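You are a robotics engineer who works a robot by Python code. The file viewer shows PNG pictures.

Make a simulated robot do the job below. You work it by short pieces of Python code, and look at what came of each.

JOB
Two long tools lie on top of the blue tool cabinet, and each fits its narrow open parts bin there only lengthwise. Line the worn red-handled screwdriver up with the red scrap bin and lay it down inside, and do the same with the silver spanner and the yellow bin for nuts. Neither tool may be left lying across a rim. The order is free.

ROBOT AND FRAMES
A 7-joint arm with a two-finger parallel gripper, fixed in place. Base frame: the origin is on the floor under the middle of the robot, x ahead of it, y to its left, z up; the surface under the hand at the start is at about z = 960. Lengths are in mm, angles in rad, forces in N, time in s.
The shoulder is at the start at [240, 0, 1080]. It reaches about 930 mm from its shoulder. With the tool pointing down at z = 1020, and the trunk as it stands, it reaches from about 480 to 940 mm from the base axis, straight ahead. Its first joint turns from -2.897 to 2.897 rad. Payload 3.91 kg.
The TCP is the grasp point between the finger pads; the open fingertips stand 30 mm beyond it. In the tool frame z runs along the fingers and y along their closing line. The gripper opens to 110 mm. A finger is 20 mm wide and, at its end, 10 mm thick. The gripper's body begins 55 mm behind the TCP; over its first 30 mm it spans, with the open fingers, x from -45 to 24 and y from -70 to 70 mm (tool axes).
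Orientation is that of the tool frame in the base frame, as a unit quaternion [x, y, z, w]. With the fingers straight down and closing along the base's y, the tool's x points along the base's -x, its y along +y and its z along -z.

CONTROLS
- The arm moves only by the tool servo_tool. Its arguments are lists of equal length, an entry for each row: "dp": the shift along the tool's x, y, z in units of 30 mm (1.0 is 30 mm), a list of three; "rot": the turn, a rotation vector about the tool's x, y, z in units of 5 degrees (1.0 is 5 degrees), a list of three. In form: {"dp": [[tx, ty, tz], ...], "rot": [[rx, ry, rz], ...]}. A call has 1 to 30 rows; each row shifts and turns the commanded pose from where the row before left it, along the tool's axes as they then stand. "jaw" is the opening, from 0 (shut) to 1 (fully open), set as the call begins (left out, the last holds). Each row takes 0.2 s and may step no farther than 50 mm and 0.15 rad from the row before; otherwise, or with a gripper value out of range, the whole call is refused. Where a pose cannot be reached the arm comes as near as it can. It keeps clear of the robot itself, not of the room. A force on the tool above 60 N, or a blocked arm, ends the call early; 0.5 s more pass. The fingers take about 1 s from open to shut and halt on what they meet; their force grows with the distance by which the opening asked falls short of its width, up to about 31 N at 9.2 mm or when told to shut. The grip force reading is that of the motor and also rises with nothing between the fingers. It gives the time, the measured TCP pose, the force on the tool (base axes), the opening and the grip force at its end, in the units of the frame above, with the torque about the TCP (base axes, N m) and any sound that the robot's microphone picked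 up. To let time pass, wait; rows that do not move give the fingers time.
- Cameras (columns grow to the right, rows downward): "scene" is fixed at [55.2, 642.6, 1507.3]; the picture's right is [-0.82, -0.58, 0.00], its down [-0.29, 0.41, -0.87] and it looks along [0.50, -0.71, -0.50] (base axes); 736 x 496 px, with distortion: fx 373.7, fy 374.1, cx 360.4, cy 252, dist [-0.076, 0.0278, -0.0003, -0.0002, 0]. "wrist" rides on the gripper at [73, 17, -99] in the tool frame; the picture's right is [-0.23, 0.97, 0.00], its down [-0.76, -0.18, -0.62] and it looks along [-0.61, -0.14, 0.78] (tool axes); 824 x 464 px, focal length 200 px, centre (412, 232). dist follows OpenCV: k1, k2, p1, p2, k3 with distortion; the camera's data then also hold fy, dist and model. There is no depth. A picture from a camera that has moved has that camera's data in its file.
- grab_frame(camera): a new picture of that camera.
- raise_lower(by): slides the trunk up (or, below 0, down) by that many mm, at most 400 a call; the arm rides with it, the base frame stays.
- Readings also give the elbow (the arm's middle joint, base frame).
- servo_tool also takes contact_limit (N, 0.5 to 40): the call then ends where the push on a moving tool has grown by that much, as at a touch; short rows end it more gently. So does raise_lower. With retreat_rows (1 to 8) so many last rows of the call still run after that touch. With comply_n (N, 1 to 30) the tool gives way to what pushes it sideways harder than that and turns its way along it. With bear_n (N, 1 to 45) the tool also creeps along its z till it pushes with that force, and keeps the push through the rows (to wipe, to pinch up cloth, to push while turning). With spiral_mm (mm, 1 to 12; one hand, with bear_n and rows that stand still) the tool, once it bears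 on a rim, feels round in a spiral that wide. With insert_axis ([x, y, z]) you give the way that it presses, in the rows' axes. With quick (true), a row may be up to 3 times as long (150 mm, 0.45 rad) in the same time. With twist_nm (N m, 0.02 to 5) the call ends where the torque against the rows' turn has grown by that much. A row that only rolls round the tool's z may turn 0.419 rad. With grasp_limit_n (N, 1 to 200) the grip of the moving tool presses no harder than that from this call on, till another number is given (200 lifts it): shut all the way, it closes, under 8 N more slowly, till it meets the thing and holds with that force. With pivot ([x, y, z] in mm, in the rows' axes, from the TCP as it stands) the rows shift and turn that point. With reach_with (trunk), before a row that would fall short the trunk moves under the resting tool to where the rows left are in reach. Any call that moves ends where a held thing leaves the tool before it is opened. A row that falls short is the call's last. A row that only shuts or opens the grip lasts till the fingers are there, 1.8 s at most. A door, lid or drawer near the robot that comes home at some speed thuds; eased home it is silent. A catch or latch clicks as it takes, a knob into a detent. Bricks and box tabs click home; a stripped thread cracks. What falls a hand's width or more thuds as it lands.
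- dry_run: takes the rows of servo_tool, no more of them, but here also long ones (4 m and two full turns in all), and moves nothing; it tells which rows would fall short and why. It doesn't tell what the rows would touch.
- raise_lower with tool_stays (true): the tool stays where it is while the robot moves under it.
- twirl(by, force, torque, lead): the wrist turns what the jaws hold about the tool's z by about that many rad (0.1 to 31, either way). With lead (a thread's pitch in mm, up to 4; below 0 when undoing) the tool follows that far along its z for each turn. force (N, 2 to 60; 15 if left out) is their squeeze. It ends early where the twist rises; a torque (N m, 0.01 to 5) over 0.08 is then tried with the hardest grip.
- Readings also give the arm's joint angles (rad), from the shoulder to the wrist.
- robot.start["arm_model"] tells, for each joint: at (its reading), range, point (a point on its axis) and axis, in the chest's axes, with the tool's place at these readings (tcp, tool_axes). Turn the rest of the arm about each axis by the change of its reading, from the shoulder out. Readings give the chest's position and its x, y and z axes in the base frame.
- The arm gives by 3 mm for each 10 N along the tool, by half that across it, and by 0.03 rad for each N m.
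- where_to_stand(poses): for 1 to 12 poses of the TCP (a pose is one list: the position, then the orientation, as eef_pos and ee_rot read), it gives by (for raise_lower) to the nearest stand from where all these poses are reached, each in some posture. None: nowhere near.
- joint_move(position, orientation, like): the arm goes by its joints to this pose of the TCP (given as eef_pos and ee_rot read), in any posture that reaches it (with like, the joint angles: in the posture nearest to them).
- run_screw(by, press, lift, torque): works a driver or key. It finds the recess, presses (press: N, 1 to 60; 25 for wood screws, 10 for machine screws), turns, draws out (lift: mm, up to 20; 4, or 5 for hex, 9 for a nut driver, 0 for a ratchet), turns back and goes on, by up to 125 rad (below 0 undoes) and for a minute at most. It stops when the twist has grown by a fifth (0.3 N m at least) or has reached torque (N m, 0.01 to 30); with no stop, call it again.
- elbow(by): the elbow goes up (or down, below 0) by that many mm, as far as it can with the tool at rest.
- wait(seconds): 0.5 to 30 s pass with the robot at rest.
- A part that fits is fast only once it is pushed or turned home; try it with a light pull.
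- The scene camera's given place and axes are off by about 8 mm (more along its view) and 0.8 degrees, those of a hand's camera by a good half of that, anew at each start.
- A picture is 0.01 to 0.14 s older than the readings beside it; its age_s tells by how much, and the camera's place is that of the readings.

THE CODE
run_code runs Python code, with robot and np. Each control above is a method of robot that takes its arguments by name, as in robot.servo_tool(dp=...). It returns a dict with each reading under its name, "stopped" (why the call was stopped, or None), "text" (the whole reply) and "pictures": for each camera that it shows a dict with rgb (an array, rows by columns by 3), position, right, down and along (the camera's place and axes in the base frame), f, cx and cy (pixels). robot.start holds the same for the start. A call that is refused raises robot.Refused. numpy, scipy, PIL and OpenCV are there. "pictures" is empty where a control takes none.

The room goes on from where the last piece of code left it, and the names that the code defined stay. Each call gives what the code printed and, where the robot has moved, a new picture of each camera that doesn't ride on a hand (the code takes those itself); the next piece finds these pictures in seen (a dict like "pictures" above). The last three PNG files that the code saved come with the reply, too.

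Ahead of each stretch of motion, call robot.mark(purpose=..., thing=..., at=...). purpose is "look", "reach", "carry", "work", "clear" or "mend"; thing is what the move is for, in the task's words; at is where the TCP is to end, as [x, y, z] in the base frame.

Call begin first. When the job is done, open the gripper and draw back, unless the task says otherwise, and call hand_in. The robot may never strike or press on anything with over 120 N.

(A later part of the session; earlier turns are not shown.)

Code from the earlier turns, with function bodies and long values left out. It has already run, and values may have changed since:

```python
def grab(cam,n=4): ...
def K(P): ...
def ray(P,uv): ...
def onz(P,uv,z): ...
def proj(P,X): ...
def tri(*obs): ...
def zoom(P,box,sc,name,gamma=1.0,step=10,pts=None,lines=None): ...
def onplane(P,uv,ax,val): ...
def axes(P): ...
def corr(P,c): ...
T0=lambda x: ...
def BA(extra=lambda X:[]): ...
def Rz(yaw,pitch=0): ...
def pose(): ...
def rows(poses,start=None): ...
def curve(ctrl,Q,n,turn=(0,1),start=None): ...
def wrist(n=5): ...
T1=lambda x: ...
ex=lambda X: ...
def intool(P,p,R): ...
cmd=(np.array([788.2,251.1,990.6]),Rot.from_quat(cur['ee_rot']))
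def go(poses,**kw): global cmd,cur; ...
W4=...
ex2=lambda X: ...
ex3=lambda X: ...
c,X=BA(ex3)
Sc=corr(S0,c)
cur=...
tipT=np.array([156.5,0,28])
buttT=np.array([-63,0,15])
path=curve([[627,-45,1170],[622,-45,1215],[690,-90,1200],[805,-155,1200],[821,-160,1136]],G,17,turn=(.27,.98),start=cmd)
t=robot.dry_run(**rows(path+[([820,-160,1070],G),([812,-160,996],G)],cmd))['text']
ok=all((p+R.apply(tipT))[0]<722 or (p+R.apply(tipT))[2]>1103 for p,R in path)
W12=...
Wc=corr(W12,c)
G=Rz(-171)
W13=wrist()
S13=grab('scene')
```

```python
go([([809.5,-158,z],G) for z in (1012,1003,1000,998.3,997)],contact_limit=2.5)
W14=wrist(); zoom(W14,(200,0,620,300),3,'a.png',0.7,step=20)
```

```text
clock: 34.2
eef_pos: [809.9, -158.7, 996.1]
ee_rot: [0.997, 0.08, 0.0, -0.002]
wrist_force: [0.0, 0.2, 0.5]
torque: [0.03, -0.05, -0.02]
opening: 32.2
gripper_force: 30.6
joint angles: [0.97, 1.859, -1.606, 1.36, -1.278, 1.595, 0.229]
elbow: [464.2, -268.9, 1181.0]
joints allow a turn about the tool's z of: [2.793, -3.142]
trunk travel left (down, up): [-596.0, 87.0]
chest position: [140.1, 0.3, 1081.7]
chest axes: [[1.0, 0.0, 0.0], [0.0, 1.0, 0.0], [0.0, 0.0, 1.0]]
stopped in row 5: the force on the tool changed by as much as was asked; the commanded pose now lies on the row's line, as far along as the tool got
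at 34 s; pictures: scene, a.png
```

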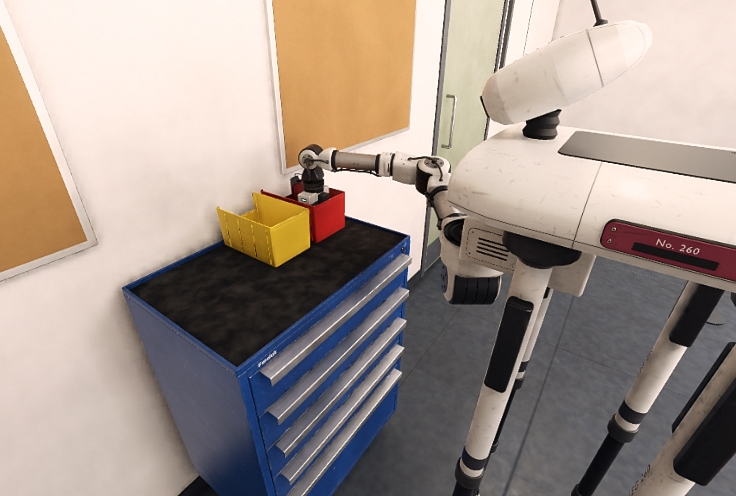

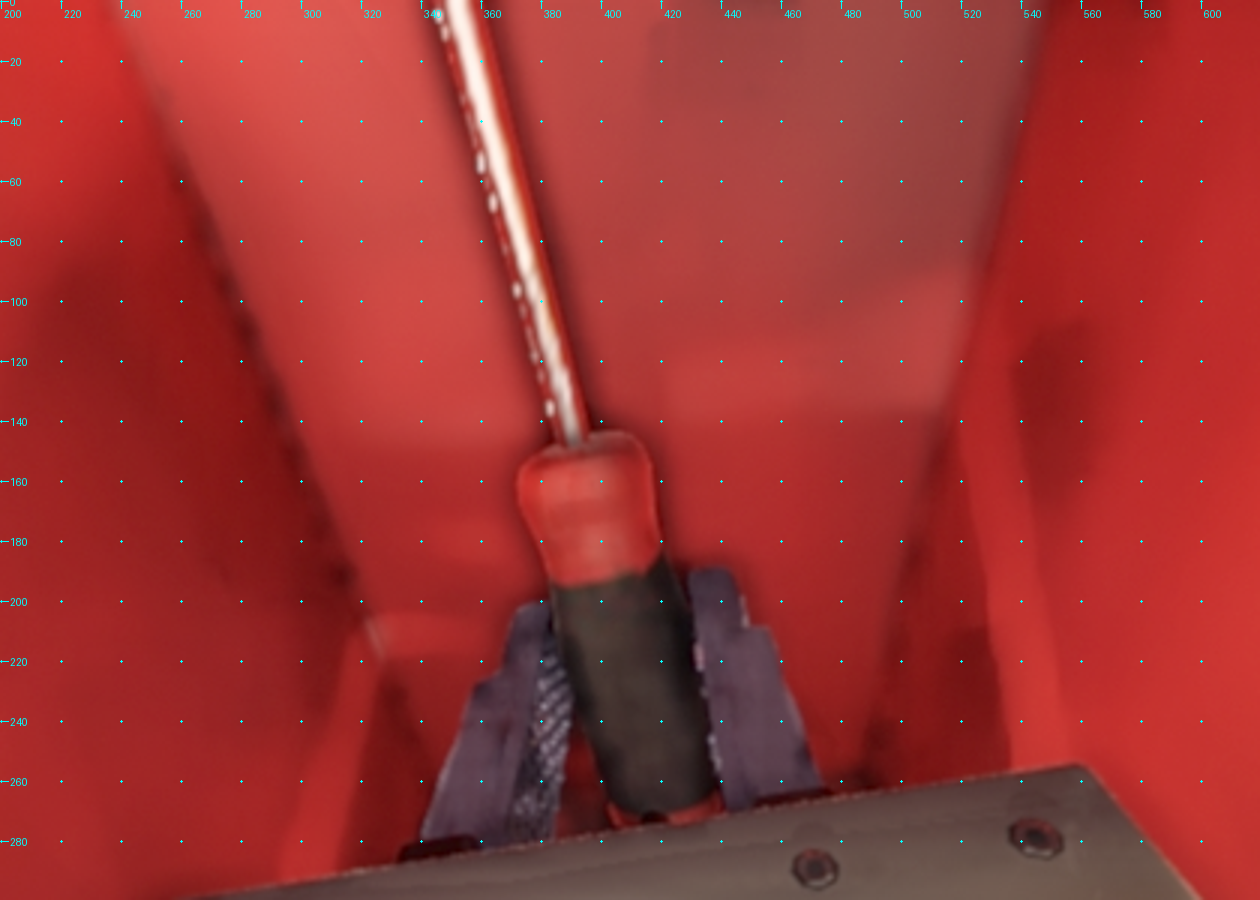

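```python
robot.mark(purpose="clear",thing="red-handled screwdriver",at=[836,-158,1205])
path=curve([[810,-158.5,1100],[810,-158.5,1150],[836,-158,1205]],cmd[1],9,start=cmd)
t=robot.dry_run(**rows(path,cmd))['text']; print(t)
cur=robot.servo_tool(dp=[[0,0,0]],rot=[[0,0,0]],jaw=0.5); print(cur['text'])
if t.startswith('every'):
    go(path)
W15=wrist(); S15=grab('scene',6)
zoom(W15,(180,0,580,300),4,'a.png',0.7,step=50); zoom(S15,(205,168,370,283),9,'b.png',0.7)
```

```text
every row is in reach
clock: 35.0
eef_pos: [809.9, -158.7, 996.1]
ee_rot: [0.997, 0.08, 0.0, -0.002]
wrist_force: [-0.2, 0.8, -0.9]
mean force: [-0.16, 0.11, -0.25]
torque: [-0.02, -0.01, 0.02]
opening: 55.3
gripper_force: 0.0
joint angles: [0.97, 1.861, -1.606, 1.36, -1.278, 1.595, 0.229]
elbow: [464.2, -268.9, 1181.0]
joints allow a turn about the tool's z of: [2.793, -3.142]
trunk travel left (down, up): [-596.0, 87.0]
chest position: [140.1, 0.3, 1081.7]
chest axes: [[1.0, 0.0, 0.0], [0.0, 1.0, 0.0], [0.0, 0.0, 1.0]]
clock: 37.3
eef_pos: [837.2, -159.1, 1204.4]
ee_rot: [0.997, 0.08, 0.0, -0.003]
wrist_force: [-0.9, -0.6, -0.5]
torque: [-0.01, 0.0, 0.02]
opening: 55.3
gripper_force: 0.0
joint angles: [0.663, 2.091, -1.559, 0.707, -1.218, 1.965, -0.042]
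elbow: [507.6, -164.6, 1259.8]
joints allow a turn about the tool's z of: [2.967, -2.967]
trunk travel left (down, up): [-596.0, 87.0]
chest position: [140.1, 0.3, 1081.7]
chest axes: [[1.0, 0.0, 0.0001], [0.0, 1.0, 0.0], [-0.0001, 0.0, 1.0]]
at 37 s; pictures: scene, a.png, b.png
```

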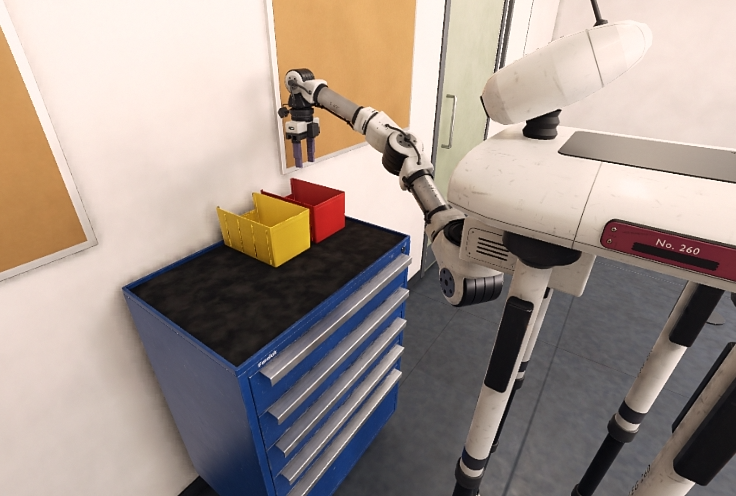

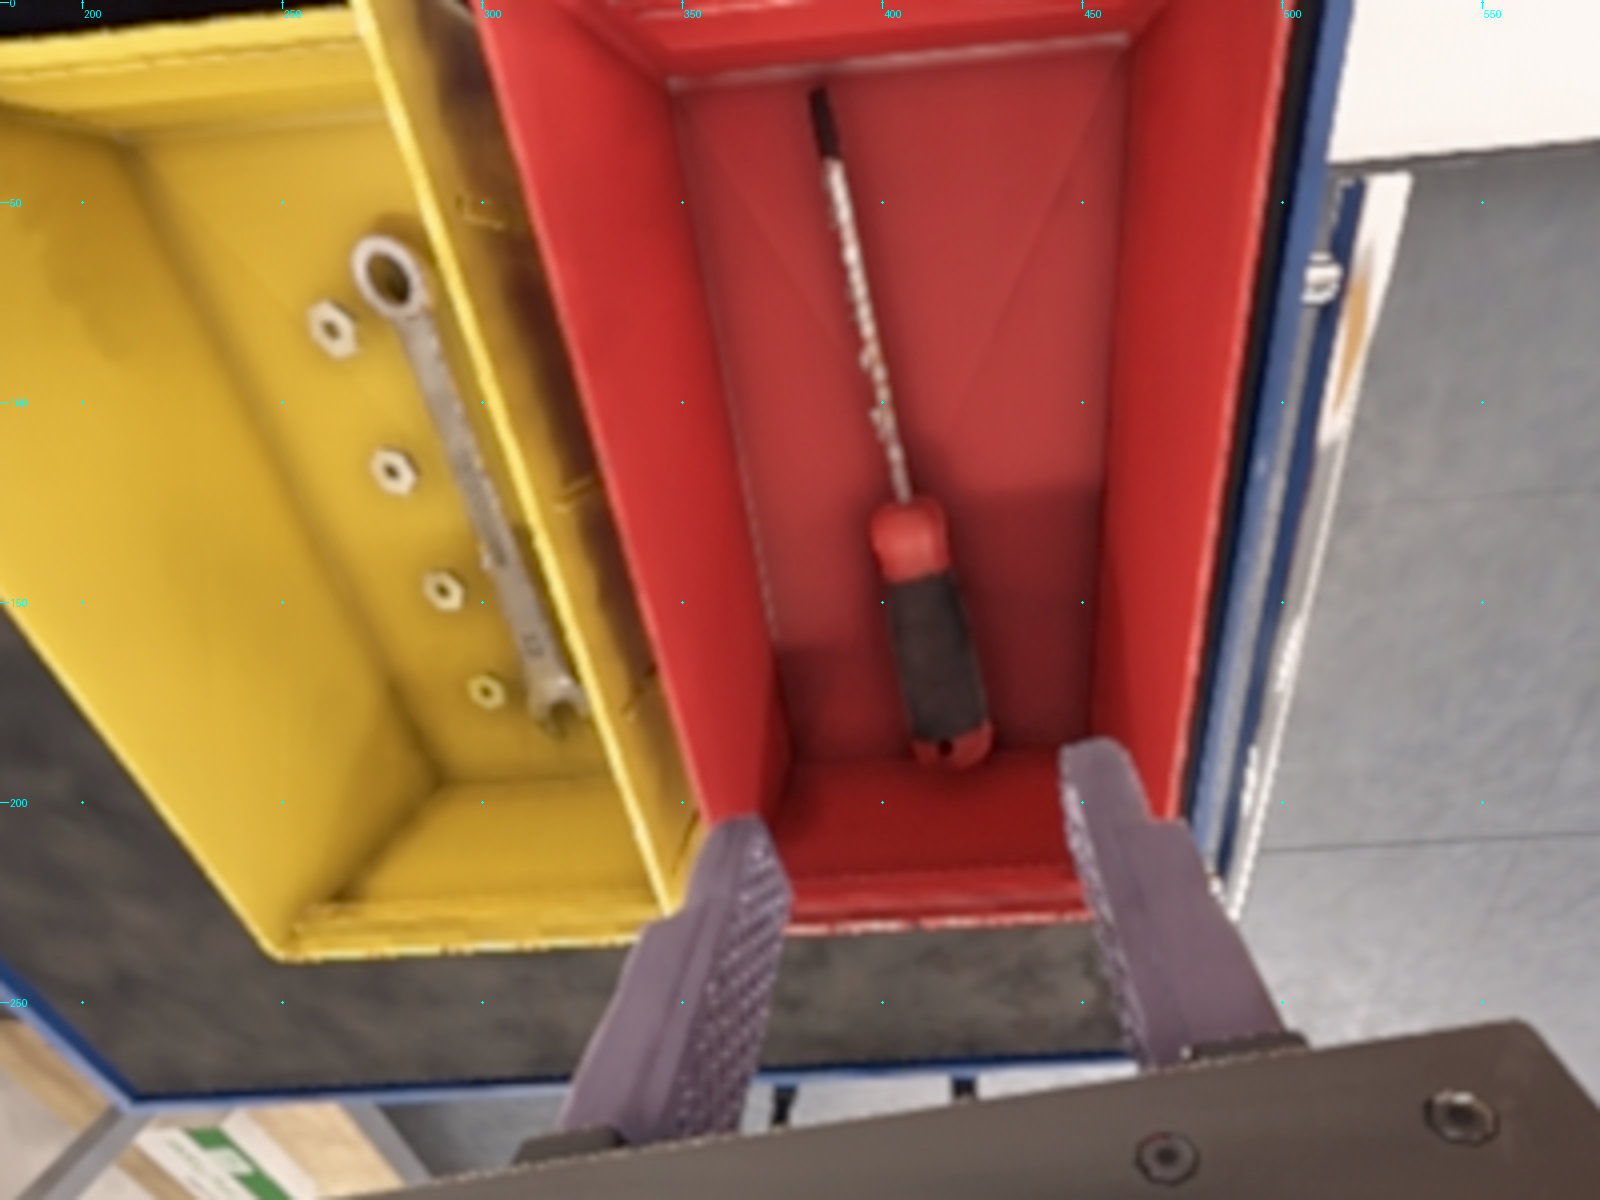

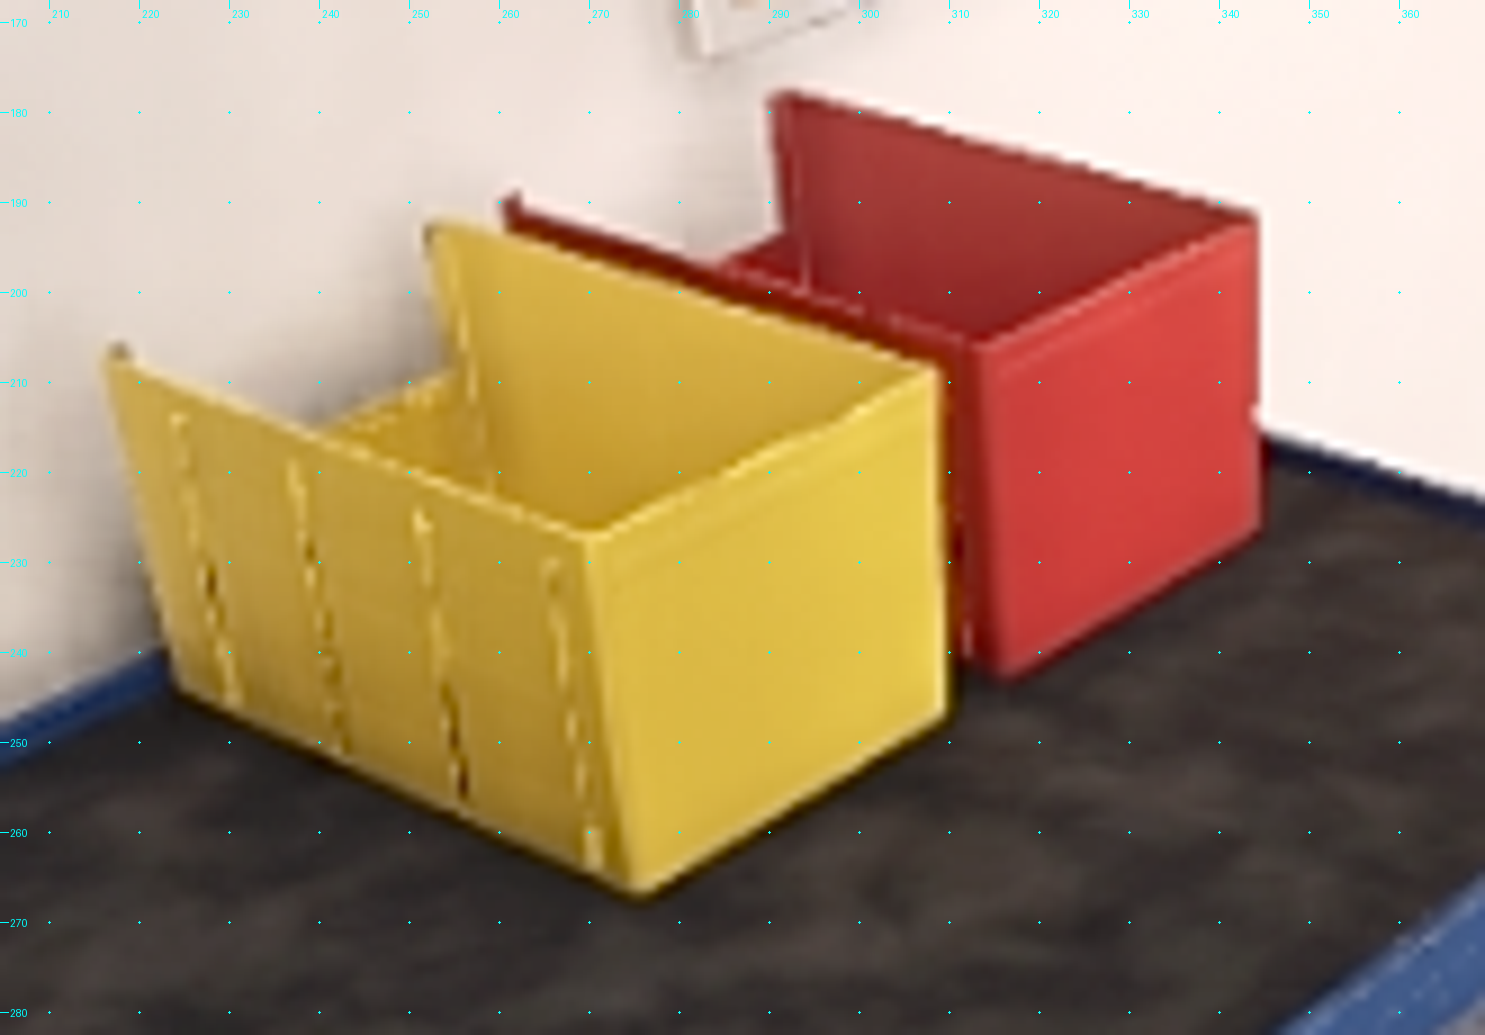

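Request:
hand_in()

```text
Handed in.
```

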